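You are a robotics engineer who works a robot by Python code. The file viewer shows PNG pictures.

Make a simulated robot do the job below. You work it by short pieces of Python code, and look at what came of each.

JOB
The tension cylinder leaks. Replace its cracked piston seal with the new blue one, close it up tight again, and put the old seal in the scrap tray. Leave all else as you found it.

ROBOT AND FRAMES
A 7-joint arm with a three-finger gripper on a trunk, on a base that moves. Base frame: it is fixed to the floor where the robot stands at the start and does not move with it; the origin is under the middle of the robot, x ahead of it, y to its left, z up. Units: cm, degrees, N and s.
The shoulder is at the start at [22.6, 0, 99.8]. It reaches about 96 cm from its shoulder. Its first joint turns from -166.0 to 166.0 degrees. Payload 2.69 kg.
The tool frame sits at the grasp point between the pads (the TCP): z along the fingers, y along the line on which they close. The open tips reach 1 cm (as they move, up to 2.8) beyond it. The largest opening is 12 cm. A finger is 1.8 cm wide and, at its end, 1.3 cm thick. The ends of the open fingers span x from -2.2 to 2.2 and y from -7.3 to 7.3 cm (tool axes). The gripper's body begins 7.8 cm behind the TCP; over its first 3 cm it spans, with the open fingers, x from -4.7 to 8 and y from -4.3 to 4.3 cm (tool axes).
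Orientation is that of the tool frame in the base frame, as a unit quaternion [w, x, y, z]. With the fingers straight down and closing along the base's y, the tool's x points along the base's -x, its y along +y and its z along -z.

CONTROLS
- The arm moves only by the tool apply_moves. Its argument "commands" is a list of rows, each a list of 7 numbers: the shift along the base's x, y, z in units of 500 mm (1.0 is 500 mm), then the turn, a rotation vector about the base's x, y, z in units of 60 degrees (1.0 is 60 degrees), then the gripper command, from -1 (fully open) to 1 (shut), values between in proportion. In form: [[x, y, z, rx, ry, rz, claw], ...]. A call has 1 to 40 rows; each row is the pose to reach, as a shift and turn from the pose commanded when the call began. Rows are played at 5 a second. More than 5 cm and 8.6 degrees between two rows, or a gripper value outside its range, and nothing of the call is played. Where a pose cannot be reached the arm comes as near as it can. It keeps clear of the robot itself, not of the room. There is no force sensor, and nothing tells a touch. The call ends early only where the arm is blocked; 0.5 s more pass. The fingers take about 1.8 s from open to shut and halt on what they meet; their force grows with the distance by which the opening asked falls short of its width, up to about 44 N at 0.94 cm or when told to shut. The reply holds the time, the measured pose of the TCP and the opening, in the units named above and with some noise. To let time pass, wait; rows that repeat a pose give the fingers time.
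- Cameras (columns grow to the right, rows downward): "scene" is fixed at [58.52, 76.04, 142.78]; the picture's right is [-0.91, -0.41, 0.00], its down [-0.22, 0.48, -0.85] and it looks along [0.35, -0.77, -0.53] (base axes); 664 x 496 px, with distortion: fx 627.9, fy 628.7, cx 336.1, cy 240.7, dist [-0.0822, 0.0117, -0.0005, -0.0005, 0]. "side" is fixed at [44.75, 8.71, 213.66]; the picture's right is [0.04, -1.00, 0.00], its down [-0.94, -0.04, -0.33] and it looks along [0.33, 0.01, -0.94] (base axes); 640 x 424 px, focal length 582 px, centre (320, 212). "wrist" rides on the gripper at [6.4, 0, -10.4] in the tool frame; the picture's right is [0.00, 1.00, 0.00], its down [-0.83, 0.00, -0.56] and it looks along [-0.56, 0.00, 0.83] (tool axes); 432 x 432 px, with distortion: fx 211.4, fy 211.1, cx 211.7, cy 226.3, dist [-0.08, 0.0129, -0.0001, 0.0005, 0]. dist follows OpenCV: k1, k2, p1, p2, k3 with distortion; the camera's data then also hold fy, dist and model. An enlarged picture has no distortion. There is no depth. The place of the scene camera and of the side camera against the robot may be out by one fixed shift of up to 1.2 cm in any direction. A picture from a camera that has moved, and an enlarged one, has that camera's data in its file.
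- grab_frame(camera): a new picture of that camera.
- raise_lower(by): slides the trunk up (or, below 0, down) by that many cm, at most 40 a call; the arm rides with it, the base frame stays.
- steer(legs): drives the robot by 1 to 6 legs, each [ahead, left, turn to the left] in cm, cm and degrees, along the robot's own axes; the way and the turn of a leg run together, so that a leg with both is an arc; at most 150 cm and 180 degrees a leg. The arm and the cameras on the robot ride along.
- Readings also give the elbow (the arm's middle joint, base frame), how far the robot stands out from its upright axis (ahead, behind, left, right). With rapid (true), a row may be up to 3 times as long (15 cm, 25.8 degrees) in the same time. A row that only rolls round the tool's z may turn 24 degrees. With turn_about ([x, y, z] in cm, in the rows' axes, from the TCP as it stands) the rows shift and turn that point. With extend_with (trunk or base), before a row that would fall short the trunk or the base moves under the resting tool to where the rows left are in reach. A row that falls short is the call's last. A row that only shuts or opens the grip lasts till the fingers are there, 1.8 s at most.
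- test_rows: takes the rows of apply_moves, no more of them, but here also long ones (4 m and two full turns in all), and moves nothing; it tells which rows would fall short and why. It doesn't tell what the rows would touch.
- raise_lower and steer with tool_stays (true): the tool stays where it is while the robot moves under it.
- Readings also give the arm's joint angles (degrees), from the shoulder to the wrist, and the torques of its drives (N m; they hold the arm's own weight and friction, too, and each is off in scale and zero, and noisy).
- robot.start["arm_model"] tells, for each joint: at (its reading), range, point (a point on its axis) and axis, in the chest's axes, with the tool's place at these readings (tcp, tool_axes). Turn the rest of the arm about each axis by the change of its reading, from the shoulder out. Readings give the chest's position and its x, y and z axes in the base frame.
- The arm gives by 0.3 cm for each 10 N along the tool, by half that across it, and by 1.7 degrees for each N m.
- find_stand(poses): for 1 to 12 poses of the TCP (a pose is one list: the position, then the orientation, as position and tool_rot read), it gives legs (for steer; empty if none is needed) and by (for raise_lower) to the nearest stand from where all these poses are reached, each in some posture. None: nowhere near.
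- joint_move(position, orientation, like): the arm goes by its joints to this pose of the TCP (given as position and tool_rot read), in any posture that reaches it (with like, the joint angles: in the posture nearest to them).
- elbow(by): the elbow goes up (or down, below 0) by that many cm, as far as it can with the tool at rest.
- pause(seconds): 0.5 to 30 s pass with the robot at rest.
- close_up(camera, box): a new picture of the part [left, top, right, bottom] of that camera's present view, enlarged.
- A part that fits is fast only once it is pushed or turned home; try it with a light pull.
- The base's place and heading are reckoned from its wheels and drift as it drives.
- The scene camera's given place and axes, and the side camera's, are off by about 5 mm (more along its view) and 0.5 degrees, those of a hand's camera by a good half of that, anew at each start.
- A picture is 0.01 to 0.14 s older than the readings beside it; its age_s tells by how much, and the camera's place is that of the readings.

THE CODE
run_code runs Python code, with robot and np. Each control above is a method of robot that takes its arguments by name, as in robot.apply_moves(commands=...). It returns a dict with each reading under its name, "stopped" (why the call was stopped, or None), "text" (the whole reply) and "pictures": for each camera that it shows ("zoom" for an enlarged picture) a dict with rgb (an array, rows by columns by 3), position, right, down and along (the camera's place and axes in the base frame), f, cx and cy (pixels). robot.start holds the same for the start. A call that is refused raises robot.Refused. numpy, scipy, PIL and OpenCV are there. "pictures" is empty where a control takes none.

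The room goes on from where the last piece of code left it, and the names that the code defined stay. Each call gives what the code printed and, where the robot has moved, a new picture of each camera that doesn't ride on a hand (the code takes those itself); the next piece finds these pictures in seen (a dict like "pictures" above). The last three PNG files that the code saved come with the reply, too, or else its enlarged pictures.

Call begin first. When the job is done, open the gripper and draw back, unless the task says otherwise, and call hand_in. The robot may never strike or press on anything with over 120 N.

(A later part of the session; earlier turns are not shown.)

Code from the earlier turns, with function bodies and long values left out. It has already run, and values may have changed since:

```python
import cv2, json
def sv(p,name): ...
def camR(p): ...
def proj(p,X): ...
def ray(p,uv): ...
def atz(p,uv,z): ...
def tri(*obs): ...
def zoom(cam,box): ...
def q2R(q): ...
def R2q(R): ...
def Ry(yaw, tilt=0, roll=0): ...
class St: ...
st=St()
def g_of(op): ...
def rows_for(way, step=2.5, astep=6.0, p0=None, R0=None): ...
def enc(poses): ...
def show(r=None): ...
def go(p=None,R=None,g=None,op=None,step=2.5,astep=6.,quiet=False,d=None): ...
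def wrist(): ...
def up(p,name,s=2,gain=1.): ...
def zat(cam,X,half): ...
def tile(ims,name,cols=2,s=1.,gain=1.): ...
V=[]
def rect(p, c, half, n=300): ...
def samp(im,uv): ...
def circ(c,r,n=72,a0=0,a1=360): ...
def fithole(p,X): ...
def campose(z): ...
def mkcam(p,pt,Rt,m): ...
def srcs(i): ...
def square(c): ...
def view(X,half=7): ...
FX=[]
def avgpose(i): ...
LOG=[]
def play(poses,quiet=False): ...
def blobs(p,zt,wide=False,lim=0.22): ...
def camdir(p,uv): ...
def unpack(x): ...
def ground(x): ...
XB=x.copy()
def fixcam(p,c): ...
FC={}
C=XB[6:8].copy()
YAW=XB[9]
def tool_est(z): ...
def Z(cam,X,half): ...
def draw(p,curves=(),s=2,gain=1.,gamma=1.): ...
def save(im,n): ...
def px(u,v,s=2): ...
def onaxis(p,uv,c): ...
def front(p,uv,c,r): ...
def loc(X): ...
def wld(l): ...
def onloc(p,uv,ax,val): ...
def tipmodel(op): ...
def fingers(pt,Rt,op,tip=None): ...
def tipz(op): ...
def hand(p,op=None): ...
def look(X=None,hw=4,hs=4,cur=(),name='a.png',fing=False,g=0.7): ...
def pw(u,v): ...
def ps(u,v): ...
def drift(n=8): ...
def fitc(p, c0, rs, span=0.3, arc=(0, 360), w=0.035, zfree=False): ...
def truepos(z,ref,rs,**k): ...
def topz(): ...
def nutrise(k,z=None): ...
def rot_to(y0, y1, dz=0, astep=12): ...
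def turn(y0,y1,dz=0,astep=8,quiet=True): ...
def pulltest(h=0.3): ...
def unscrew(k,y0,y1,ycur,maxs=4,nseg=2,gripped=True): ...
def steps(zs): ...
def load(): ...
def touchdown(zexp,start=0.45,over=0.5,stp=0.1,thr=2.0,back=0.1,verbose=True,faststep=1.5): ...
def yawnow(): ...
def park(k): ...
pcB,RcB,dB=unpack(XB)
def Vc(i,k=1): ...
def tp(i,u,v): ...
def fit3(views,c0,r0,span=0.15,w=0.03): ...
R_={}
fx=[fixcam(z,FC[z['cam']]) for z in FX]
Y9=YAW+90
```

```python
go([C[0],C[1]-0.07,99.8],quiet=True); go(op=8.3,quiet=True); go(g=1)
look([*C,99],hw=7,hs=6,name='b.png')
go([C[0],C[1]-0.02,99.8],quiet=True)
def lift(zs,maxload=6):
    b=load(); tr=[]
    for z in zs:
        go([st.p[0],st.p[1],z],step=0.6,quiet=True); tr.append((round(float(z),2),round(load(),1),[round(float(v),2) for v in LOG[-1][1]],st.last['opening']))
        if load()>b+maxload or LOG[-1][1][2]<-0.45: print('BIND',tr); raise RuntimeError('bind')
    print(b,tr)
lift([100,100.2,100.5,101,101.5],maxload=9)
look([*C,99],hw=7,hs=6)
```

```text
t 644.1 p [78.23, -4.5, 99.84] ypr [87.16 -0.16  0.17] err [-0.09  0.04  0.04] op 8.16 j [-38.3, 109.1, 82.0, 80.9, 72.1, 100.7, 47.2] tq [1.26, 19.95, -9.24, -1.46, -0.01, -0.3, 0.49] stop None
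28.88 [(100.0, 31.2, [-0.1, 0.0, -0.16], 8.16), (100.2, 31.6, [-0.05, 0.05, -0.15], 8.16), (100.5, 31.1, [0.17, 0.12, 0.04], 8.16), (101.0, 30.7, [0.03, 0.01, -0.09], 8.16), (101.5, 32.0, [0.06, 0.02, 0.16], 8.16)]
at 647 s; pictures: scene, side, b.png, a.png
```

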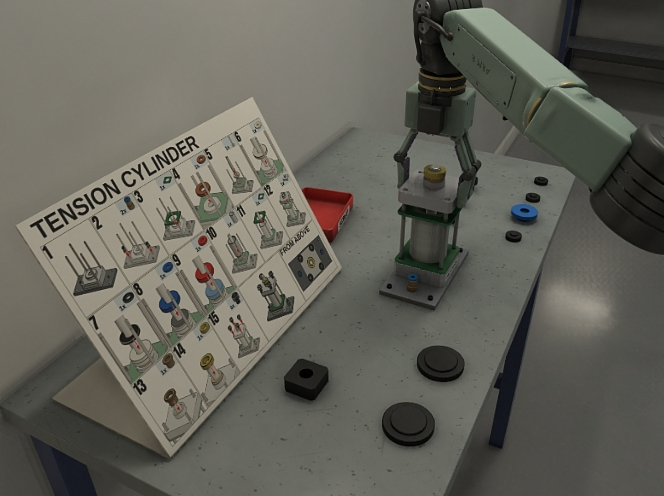

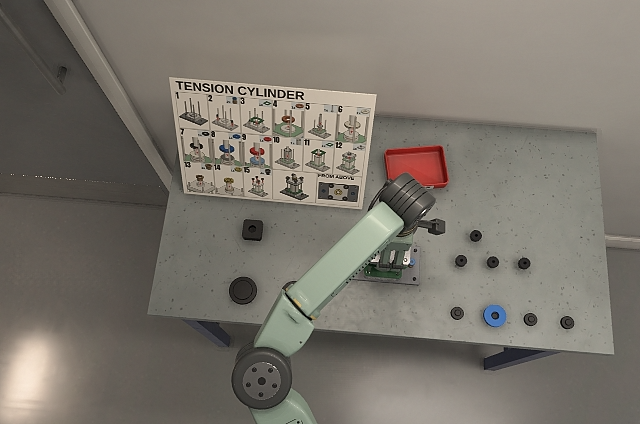

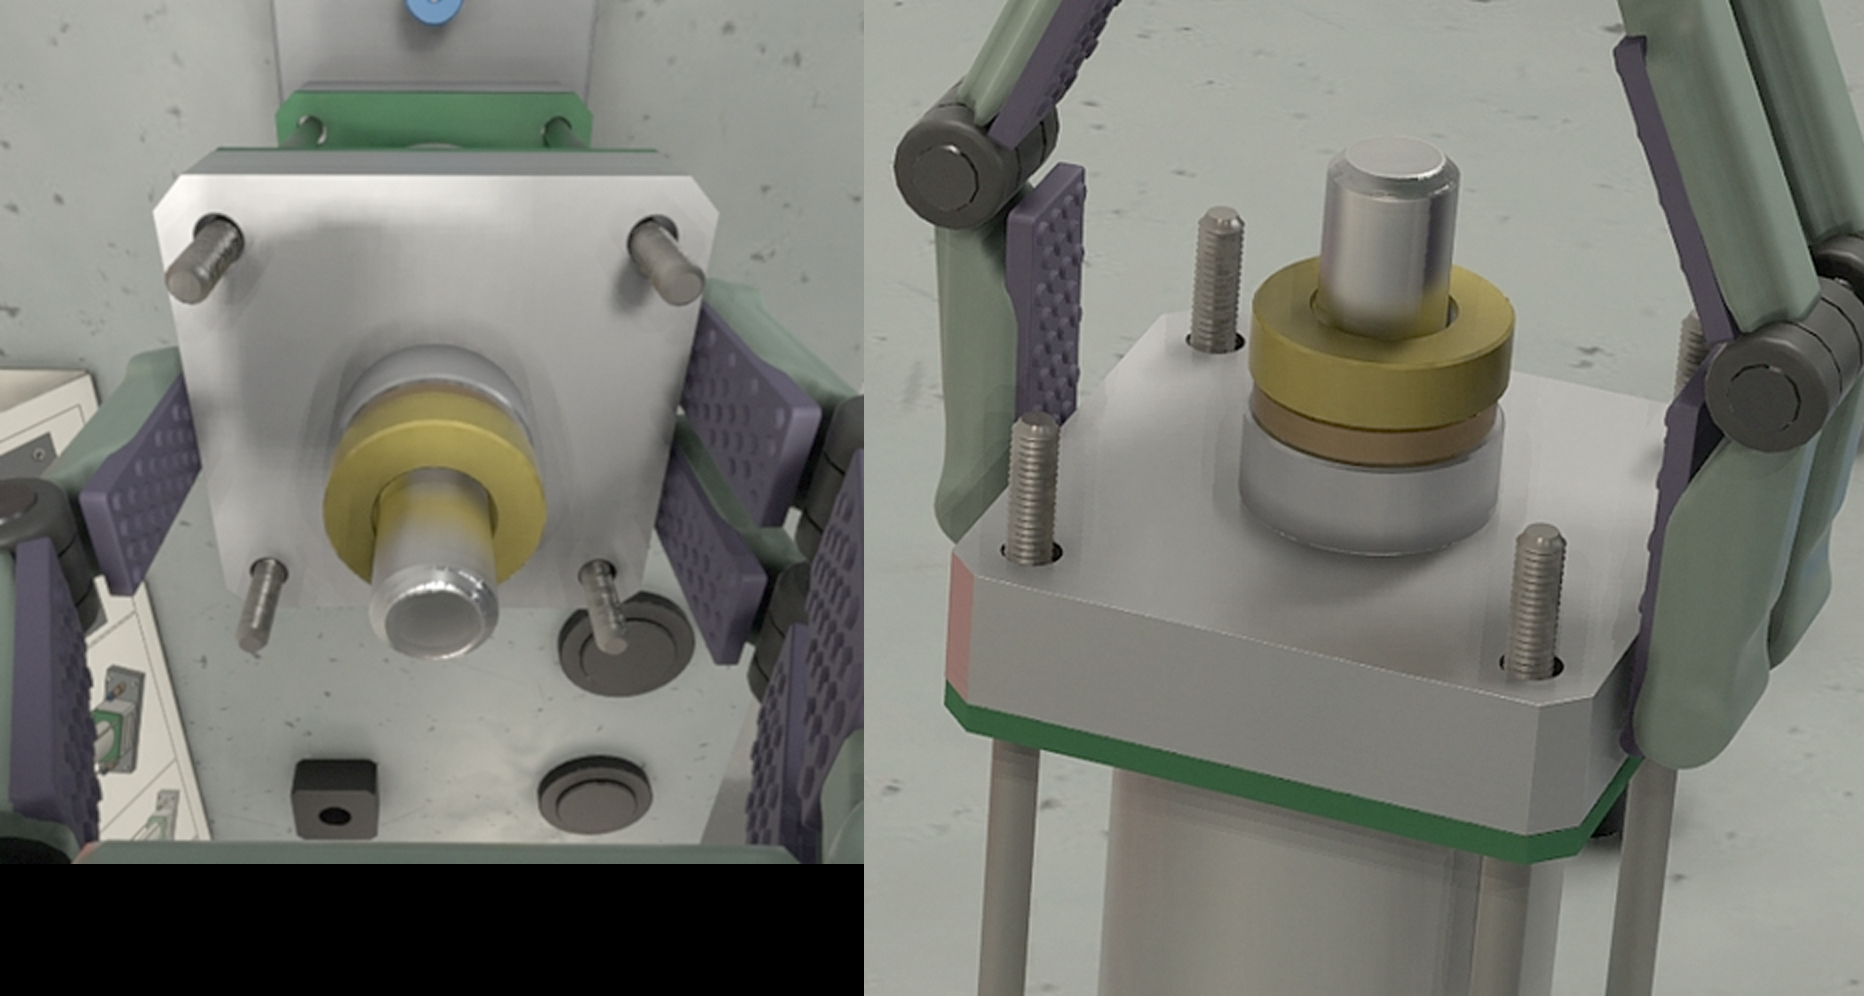

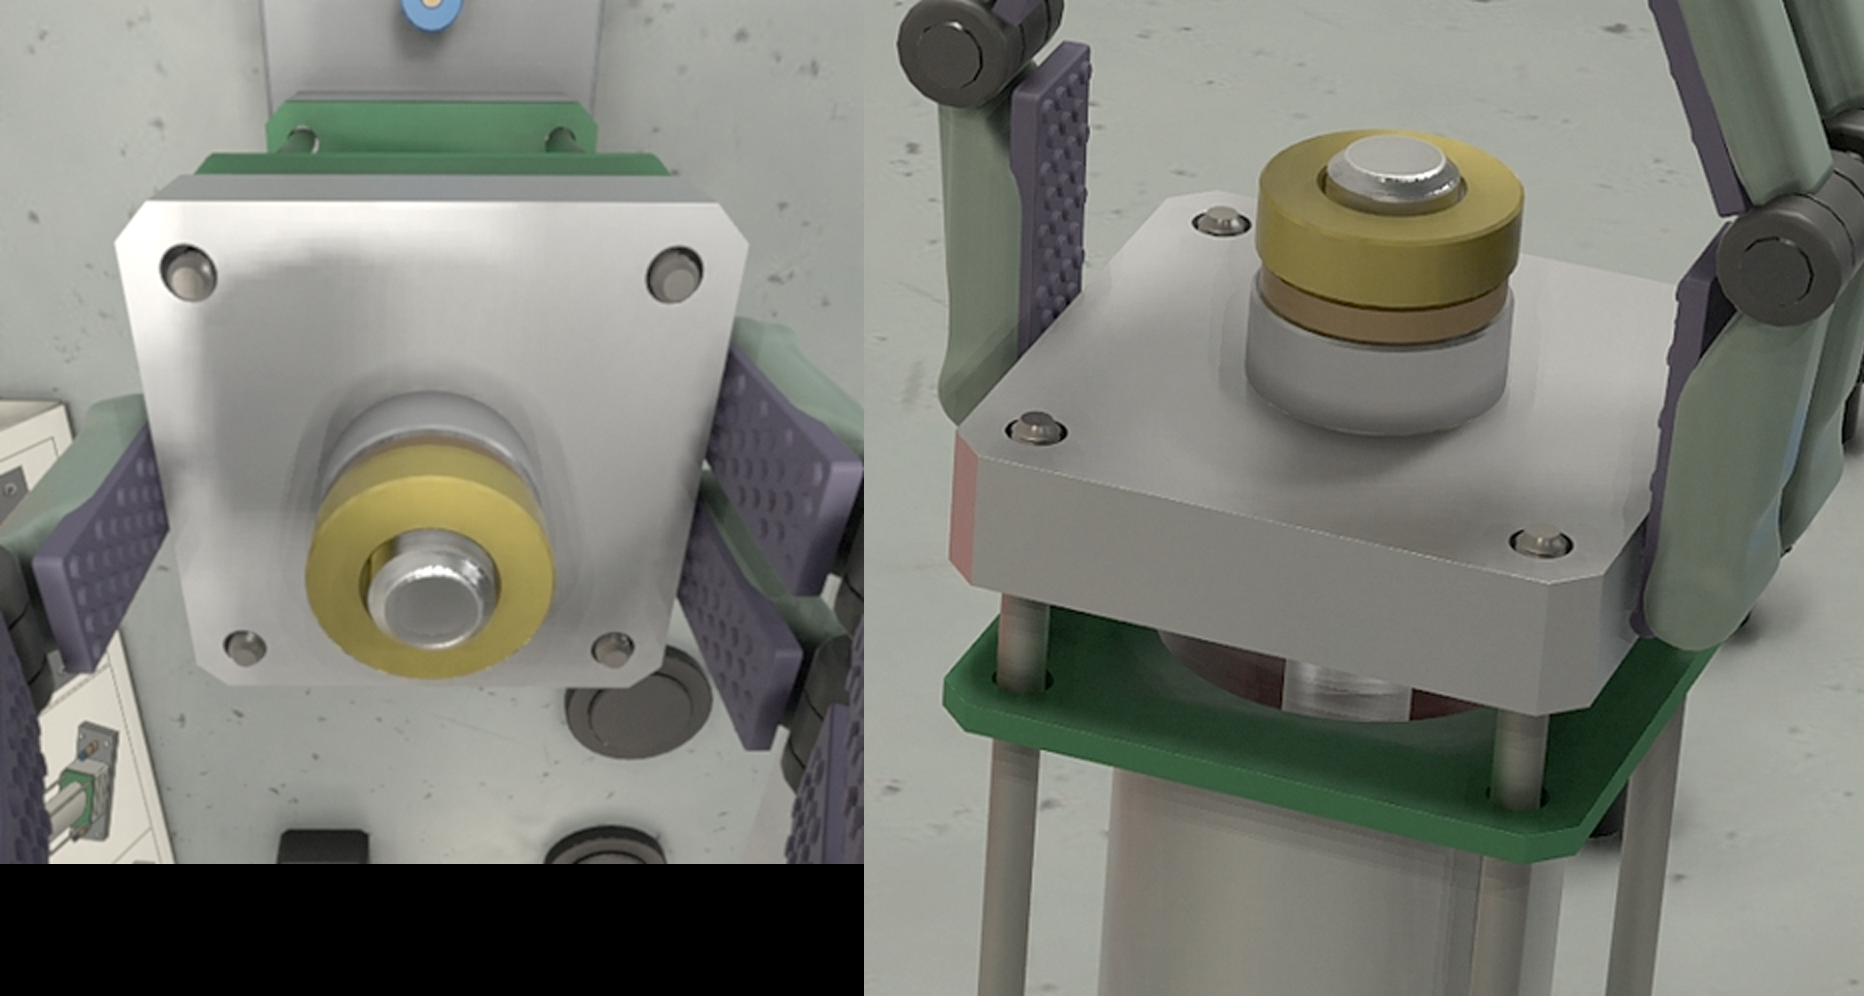

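```python
REF={}
def keep(name,X=None,hw=7,hs=7):
    X=[*C,100] if X is None else X
    REF[name]=(st.p.copy(),st.R,Z('wrist',X,hw),Z('scene',X,hs))
keep('head101.5')
lift([102,102.5,103,103.5,104],maxload=6); keep('head104')
lift([104.6,105.2,105.8,106.4,107],maxload=6); keep('head107',[*C,103])
lift([108,109]); look([*C,103],hw=7,hs=7)
```

```text
31.950000000000003 [(102.0, 31.7, [0.05, 0.04, 0.09], 8.16), (102.5, 31.8, [0.07, -0.03, 0.08], 8.16), (103.0, 31.4, [0.03, 0.04, 0.18], 8.16), (103.5, 31.0, [-0.06, -0.01, 0.16], 8.16), (104.0, 31.9, [0.1, -0.12, 0.19], 8.16)]
31.93 [(104.6, 30.9, [0.13, -0.01, 0.2], 8.16), (105.2, 31.0, [0.14, 0.01, 0.08], 8.16), (105.8, 30.7, [0.07, 0.08, 0.03], 8.16), (106.4, 31.0, [0.12, 0.05, 0.0], 8.16), (107.0, 30.6, [0.01, 0.02, 0.15], 8.16)]
30.61 [(108.0, 30.6, [0.07, -0.01, -0.05], 8.16), (109.0, 30.9, [0.09, 0.11, 0.07], 8.16)]
at 655 s; pictures: scene, side, a.png
```

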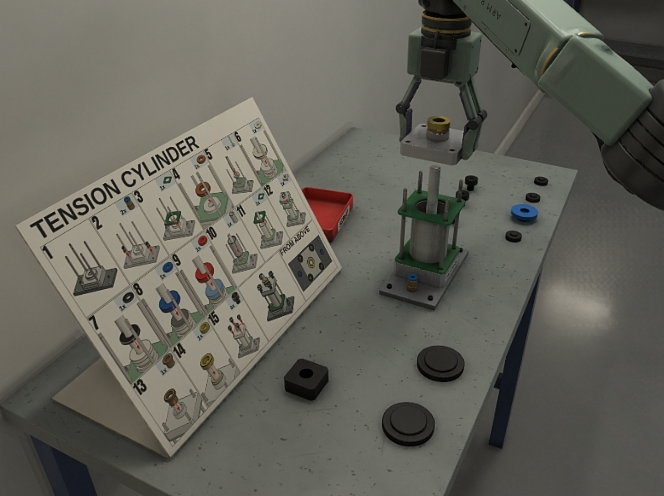

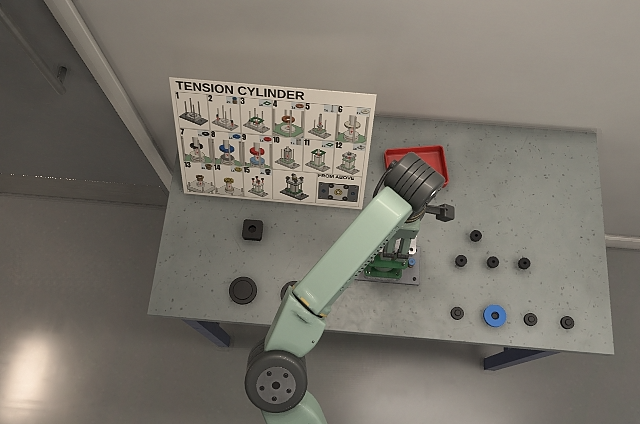

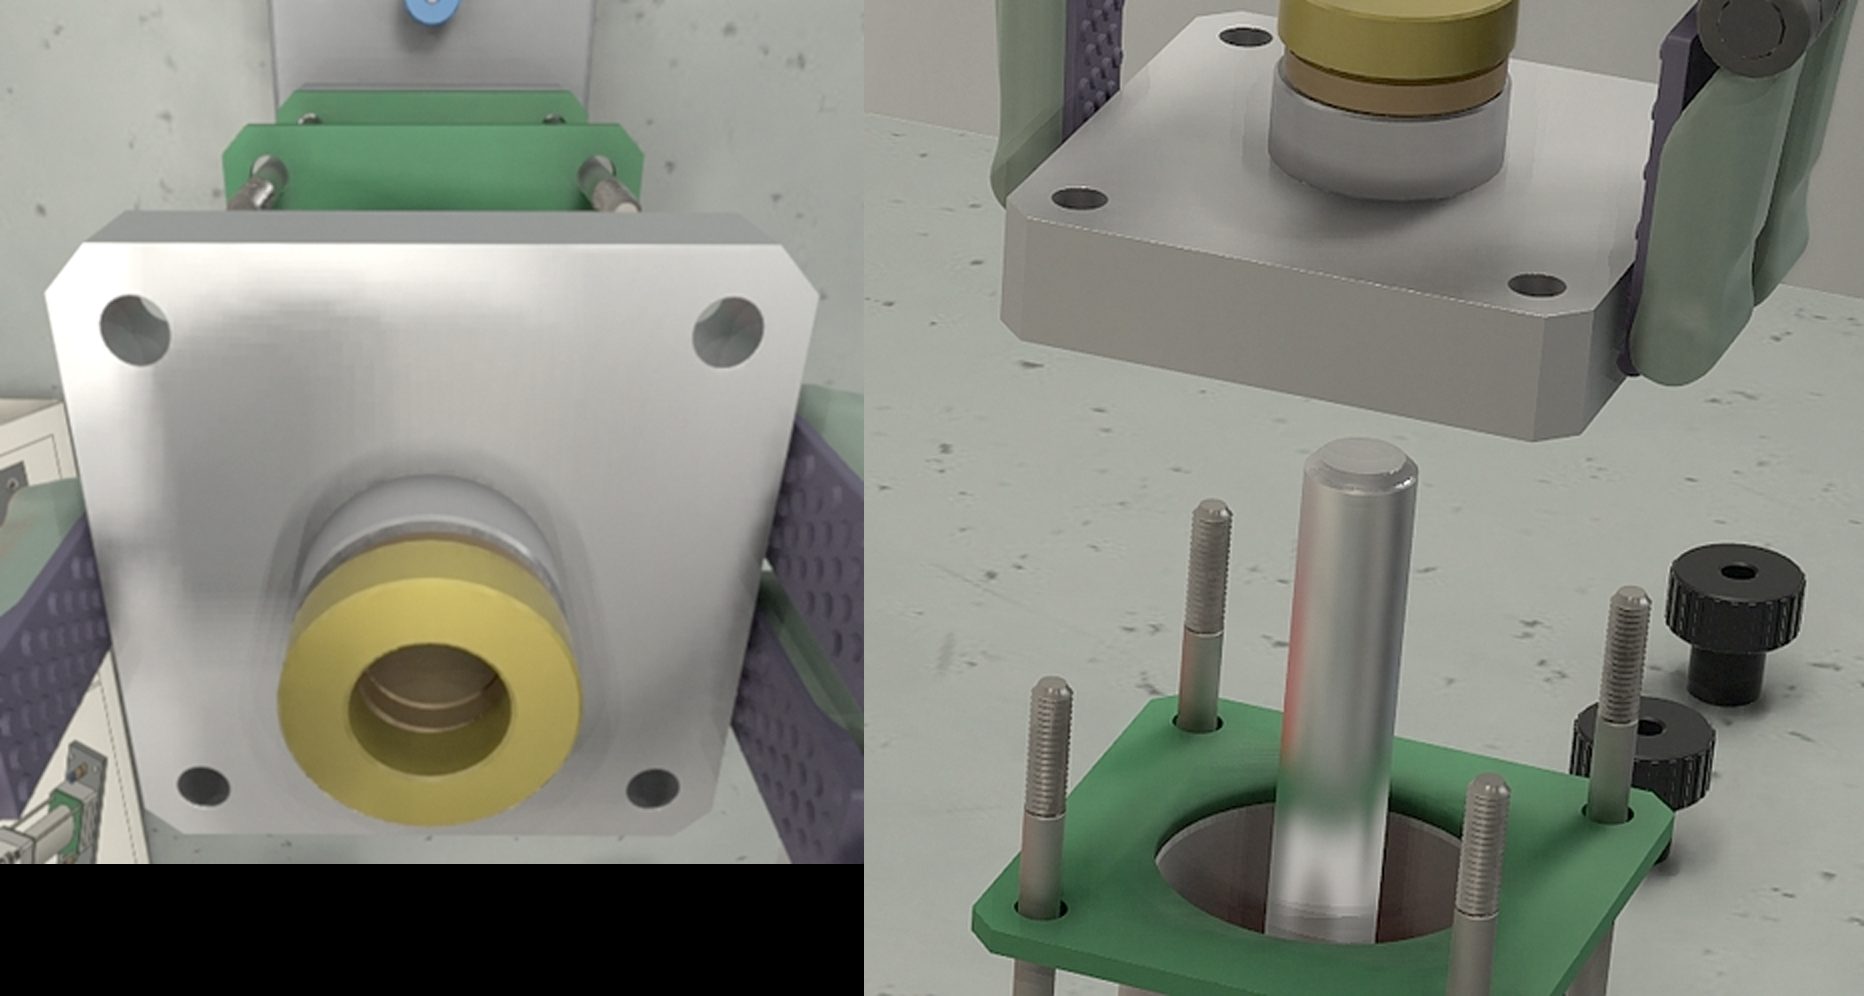

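```python
HP=np.array([75.,38.])
print(robot.test_rows(commands=enc([(np.array([75,14,108.]),st.R,1),(np.array([*HP,96.]),st.R,1),(np.array([*HP,87.5]),st.R,1)]))['text'])
go([77,4,109],step=1.2); go([75,14,108],step=1.5); go([*HP,96],step=1.5); go([*HP,89.3],step=1)
look([*HP,87],hw=7,hs=7)
```

```text
every row is in reach
t 657.1 p [77.03, 4.03, 108.92] ypr [87.08  0.16 -0.  ] err [ 0.03  0.03 -0.08] op 8.16 j [-45.7, 115.4, 76.5, 73.8, 68.0, 108.8, 58.0] tq [-0.27, 21.34, -8.79, -2.1, 0.1, 0.34, 0.41] stop None
t 658.9 p [74.9, 13.99, 108.13] ypr [87.08  0.16 -0.  ] err [-0.1  -0.01  0.13] op 8.16 j [-57.0, 113.1, 74.6, 76.1, 69.9, 109.4, 67.2] tq [-0.01, 20.71, -9.18, -1.8, 0.04, 0.42, 0.38] stop None
t 662.8 p [75.06, 38.09, 96.05] ypr [87.08  0.16 -0.  ] err [0.06 0.09 0.05] op 8.16 j [-65.0, 102.2, 83.4, 56.6, 83.1, 102.2, 99.9] tq [-0.23, 25.59, -8.69, -0.26, 0.1, 0.07, 0.51] stop None
t 664.7 p [75.12, 37.97, 89.19] ypr [87.08  0.    0.  ] err [ 0.12 -0.03 -0.11] op 8.16 j [-67.0, 97.2, 86.0, 61.5, 85.5, 97.0, 97.8] tq [-1.88, 25.32, -9.4, 0.87, 0.01, 0.34, 0.4] stop None
at 665 s; pictures: scene, side, a.png
```

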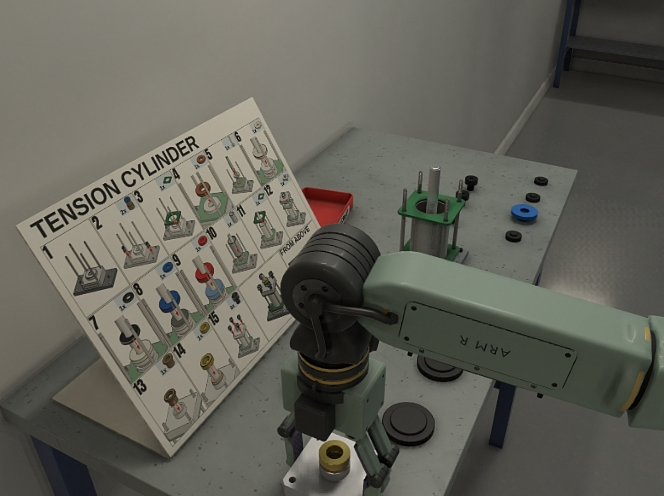

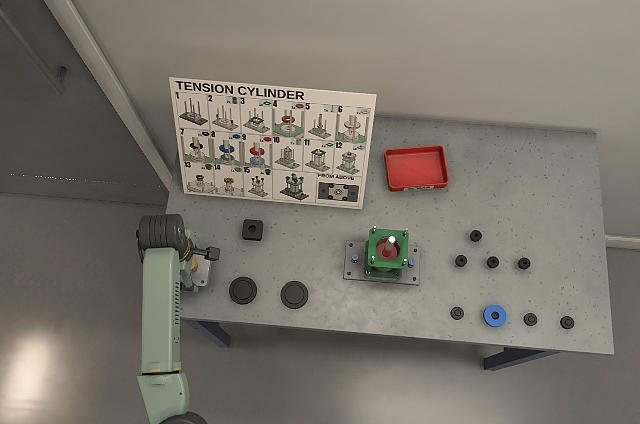

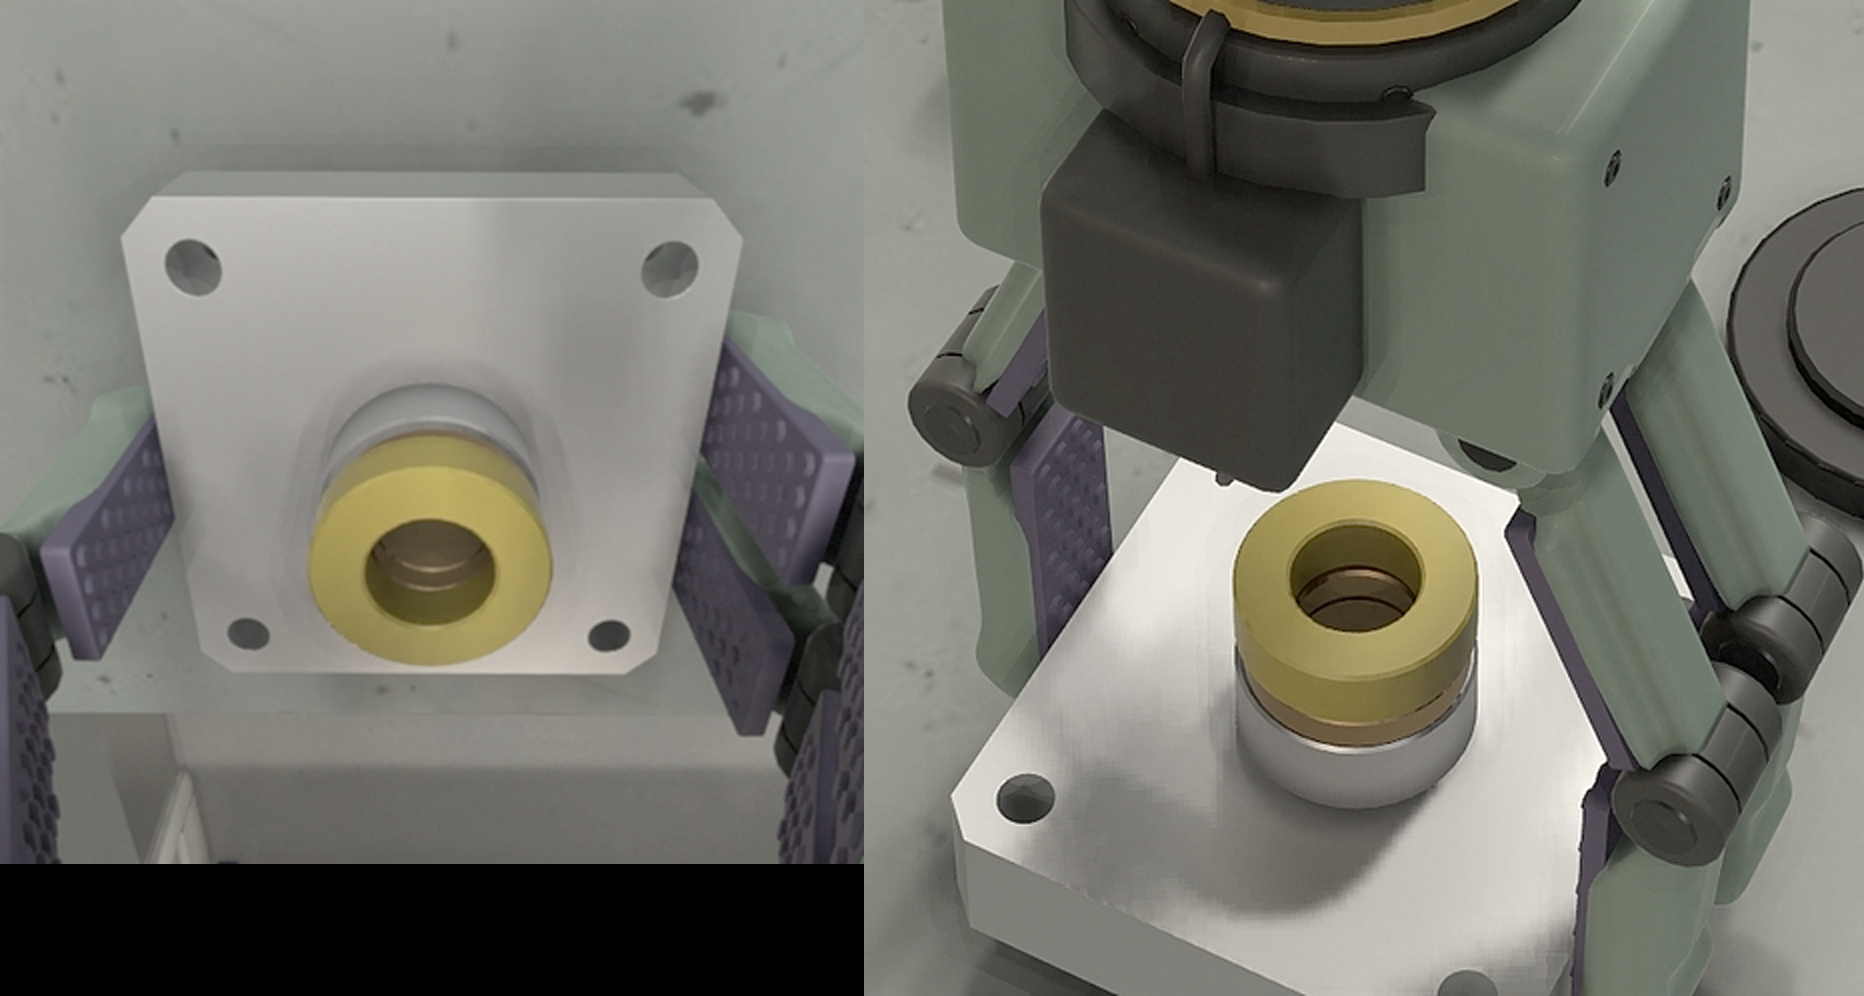

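```python
hit,z=touchdown(88.3,start=0.4,over=1.1,thr=3.5,back=0.08)
look([*HP,86],hw=7,hs=7)
```

```text
touch True [(88.9, 34.5, 0.03), (88.8, 34.5, 0.12), (88.7, 35.6, 0.1), (88.6, 34.3, 0.24), (88.5, 34.3, 0.01), (88.4, 33.9, 0.23), (88.3, 32.5, 0.33), (88.2, 29.4, 0.38)]
at 670 s; pictures: scene, side, a.png
```

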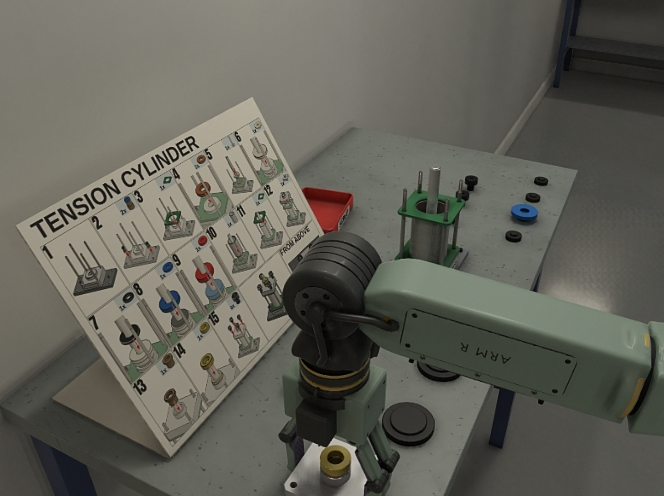

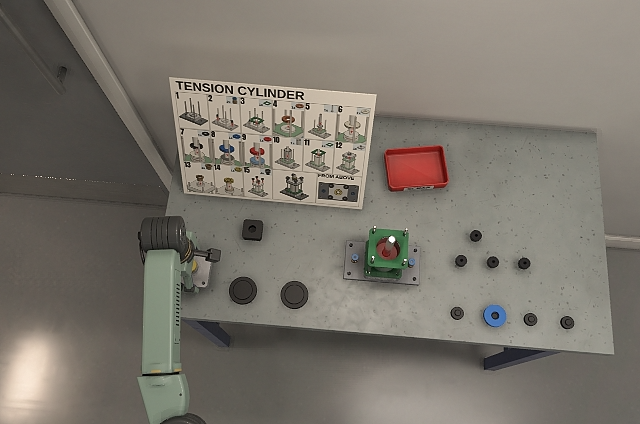

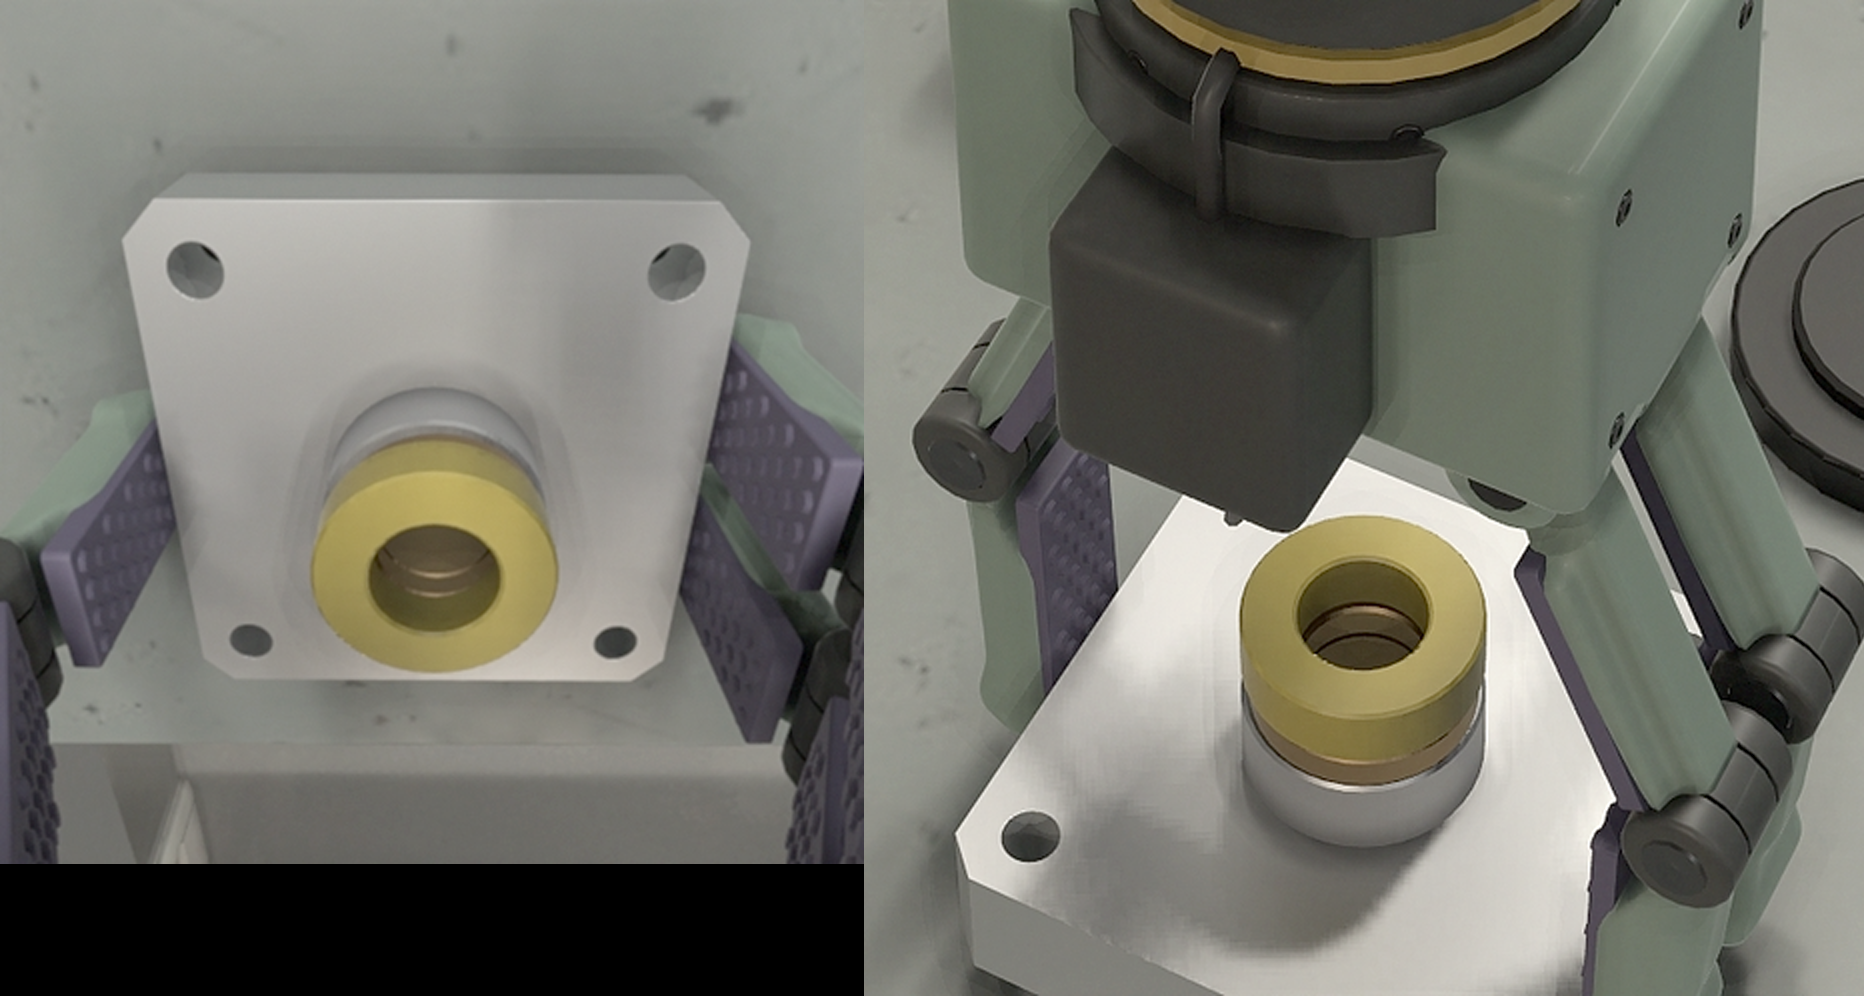

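```python
HEADZ=st.p[2]
go(op=8.0); go(op=8.7); look([*HP,86],hw=7,hs=7,name='b.png')
go(op=9.6); go([*HP,97],step=1.2)
look([*HP,86],hw=7,hs=7)
```

```text
t 670.9 p [74.94, 38.08, 88.58] ypr [87.08 -0.24  0.09] err [-0.06  0.08  0.3 ] op 8.16 j [-67.3, 96.6, 86.5, 62.3, 86.0, 96.3, 97.5] tq [-0.51, 22.64, -8.49, -0.03, 0.11, 0.31, 0.5] stop None
t 671.5 p [74.91, 38.16, 88.41] ypr [87.08 -0.24  0.09] err [-0.09  0.16  0.13] op 8.72 j [-67.3, 96.5, 86.5, 62.4, 86.0, 96.2, 97.4] tq [-0.19, 22.88, -8.36, 0.55, 0.08, 0.35, 0.48] stop None
t 672.1 p [74.9, 38.16, 88.4] ypr [87.08 -0.24  0.09] err [-0.1   0.16  0.12] op 9.59 j [-67.3, 96.5, 86.5, 62.4, 86.0, 96.2, 97.4] tq [-0.81, 23.28, -8.34, 0.67, 0.09, 0.3, 0.34] stop None
t 674.3 p [74.94, 37.98, 97.14] ypr [87.08 -0.08  0.08] err [-0.06 -0.02  0.14] op 9.59 j [-64.8, 103.3, 83.4, 56.1, 82.6, 102.9, 100.0] tq [-0.13, 23.11, -7.51, 0.26, 0.08, 0.17, 0.42] stop None
at 674 s; pictures: scene, side, b.png, a.png
```

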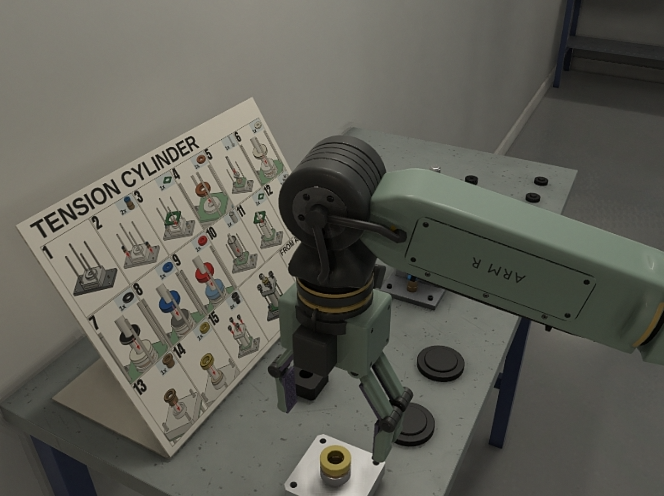

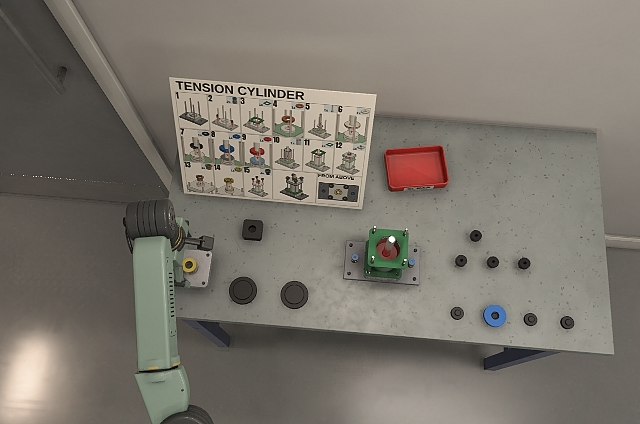

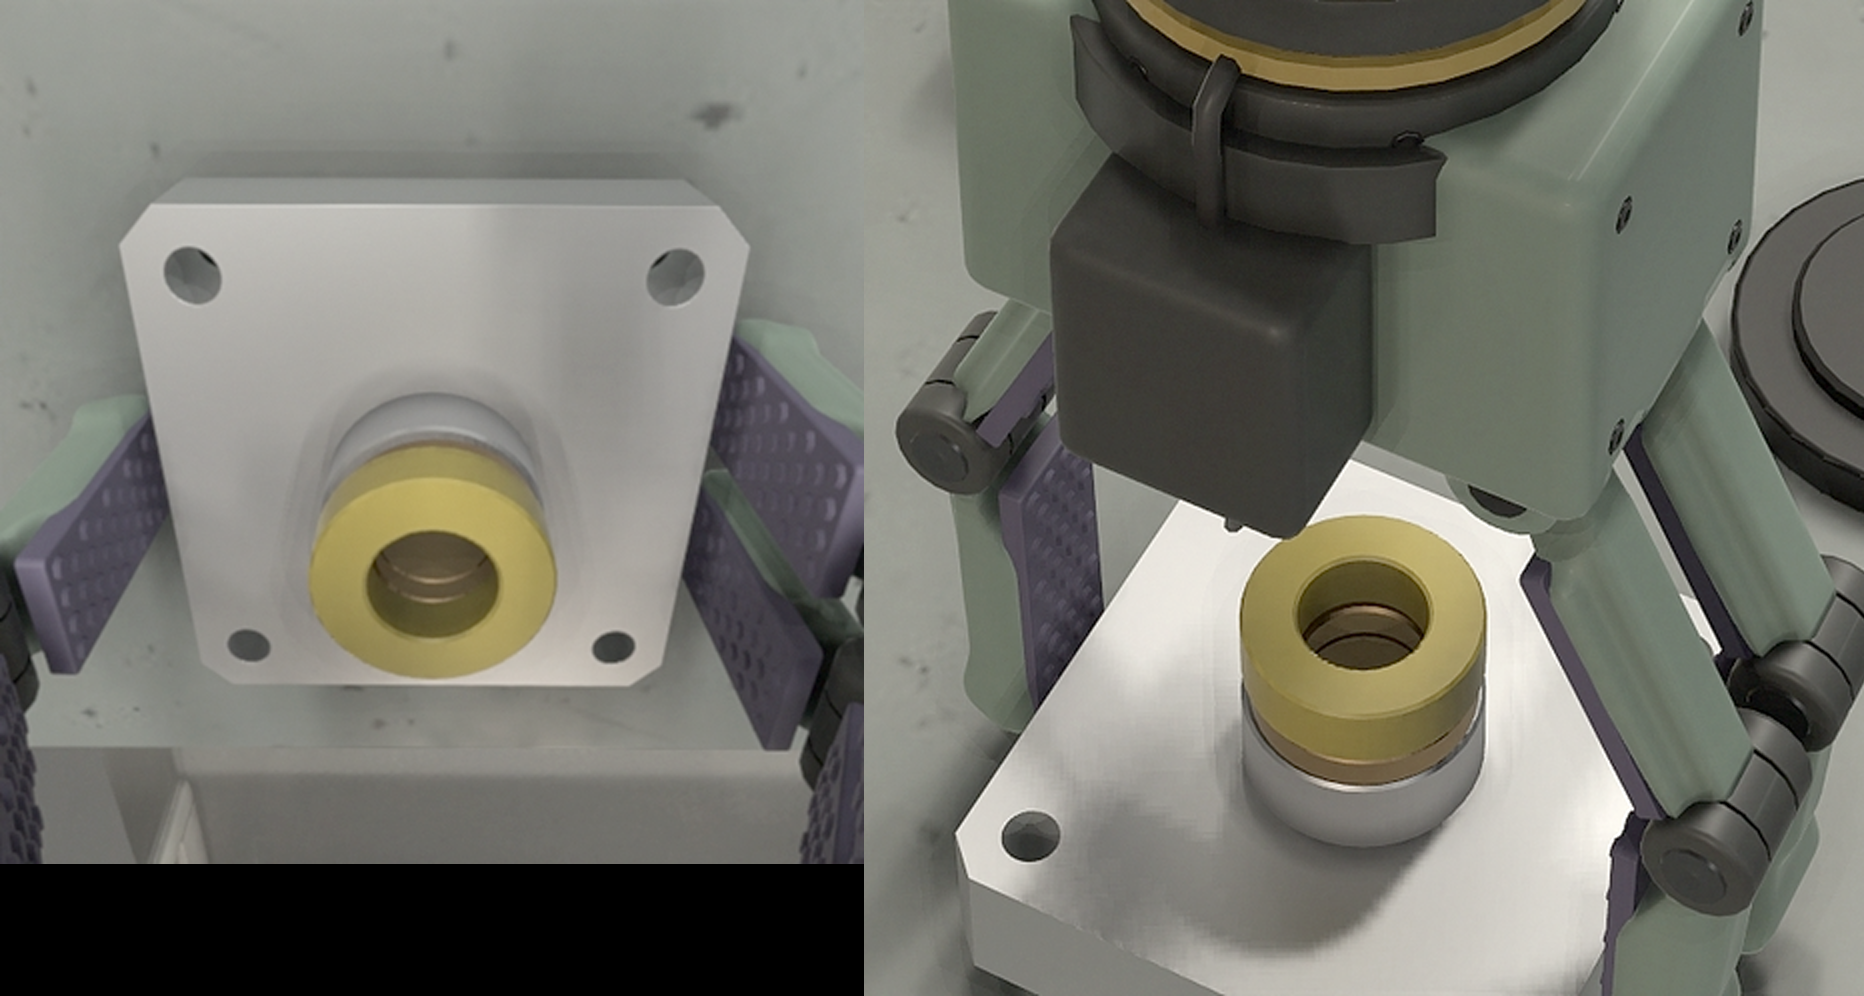

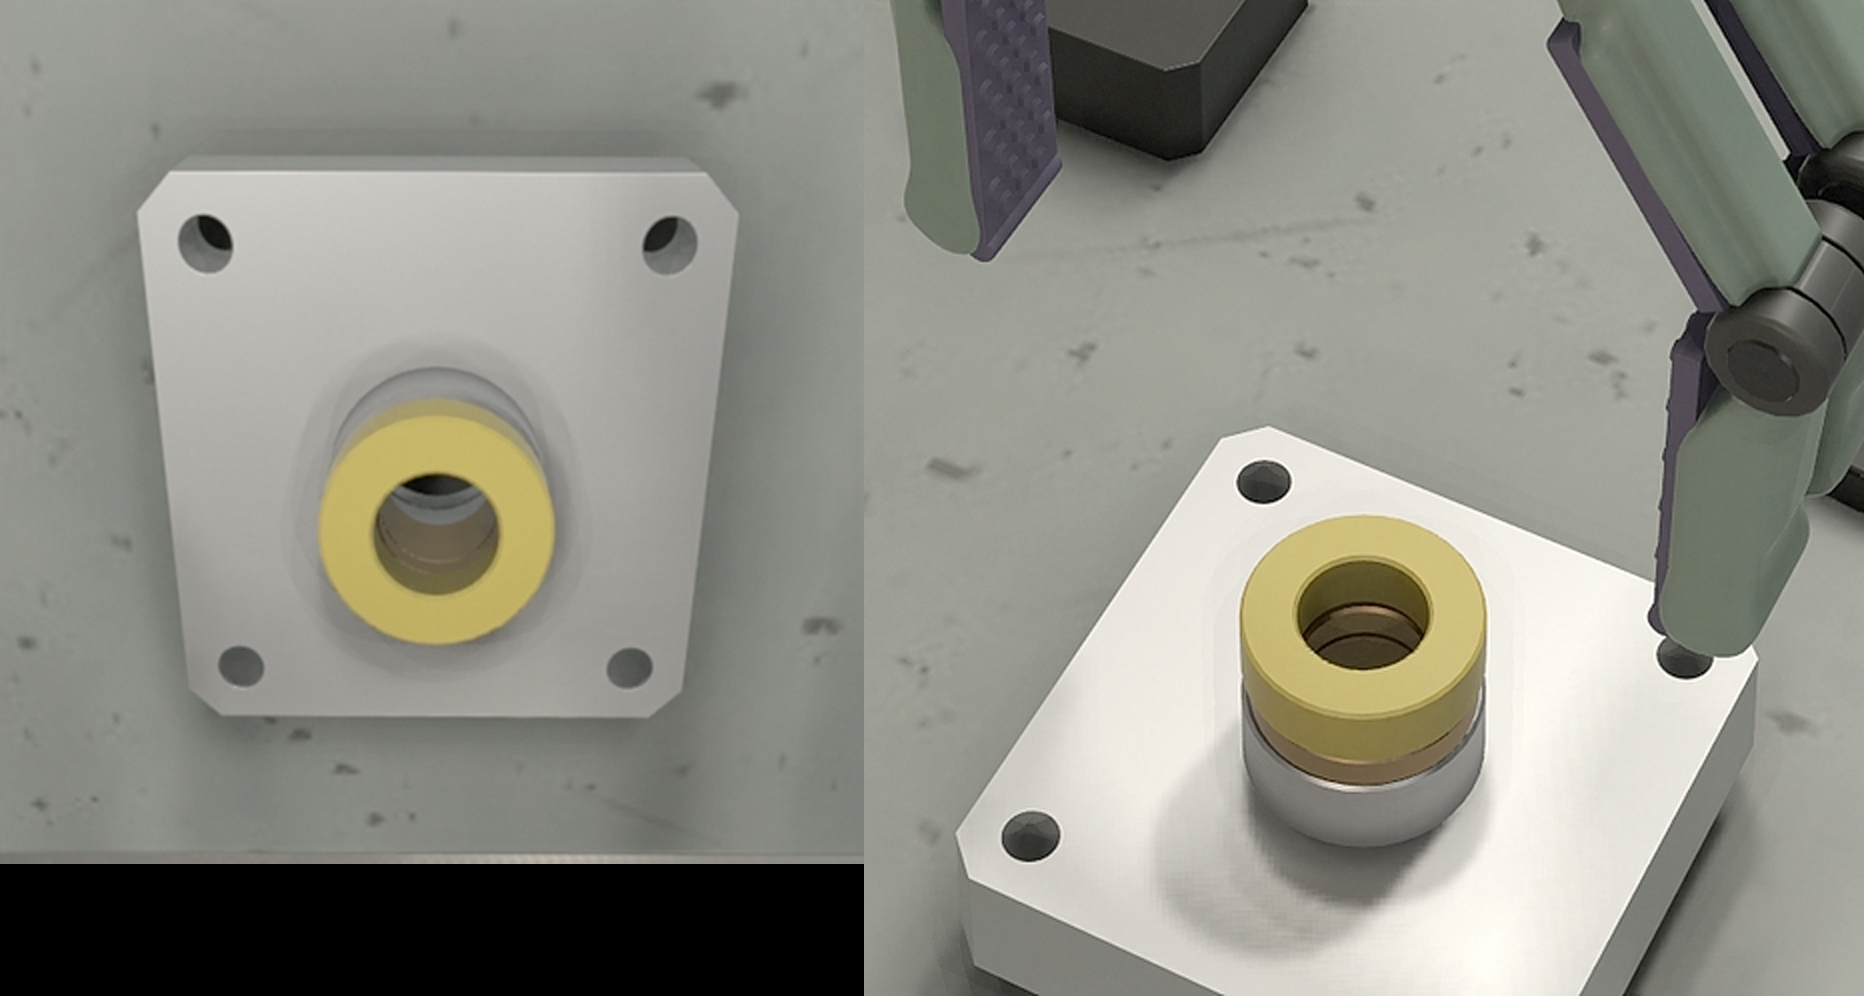

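```python
go([75,20,106]); go([77,4,109]); go([C[0],C[1]+4,109]); 
look([*C,96],hw=7,hs=7,name='b.png'); zt1=st.zw
go([*C,108],quiet=True); go([*C,101],step=1.5,quiet=True); go([C[0],C[1]-0.04,98.65],step=0.7)
look([*C,97],hw=7,hs=6,fing=True)
```

```text
t 677.0 p [74.97, 20.06, 106.27] ypr [87.08 -0.24  0.09] err [-0.03  0.06  0.27] op 9.59 j [-60.8, 111.3, 76.3, 73.7, 72.6, 108.4, 74.7] tq [-0.51, 19.35, -8.45, -1.1, 0.07, 0.25, 0.43] stop None
t 678.9 p [76.95, 3.94, 109.01] ypr [87.08 -0.32  0.17] err [-0.05 -0.06  0.01] op 9.59 j [-45.4, 115.6, 76.7, 73.7, 68.1, 109.0, 57.9] tq [-0.7, 18.52, -8.42, -1.14, 0.08, 0.2, 0.42] stop None
t 679.6 p [78.37, -0.48, 109.07] ypr [87.24 -0.32  0.17] err [ 0.05 -0.01  0.07] op 9.59 j [-38.8, 115.9, 78.5, 70.2, 68.4, 108.8, 55.3] tq [-0.16, 19.71, -7.89, -0.92, -0.02, 0.18, 0.35] stop None
t 683.1 p [78.38, -4.55, 98.61] ypr [87.08 -0.16  0.  ] err [ 0.06 -0.04 -0.04] op 9.59 j [-38.6, 108.7, 83.1, 81.8, 72.3, 99.3, 47.1] tq [-0.67, 19.74, -9.65, -1.68, 0.03, 0.27, 0.42] stop None
at 683 s; pictures: scene, side, b.png, a.png
```

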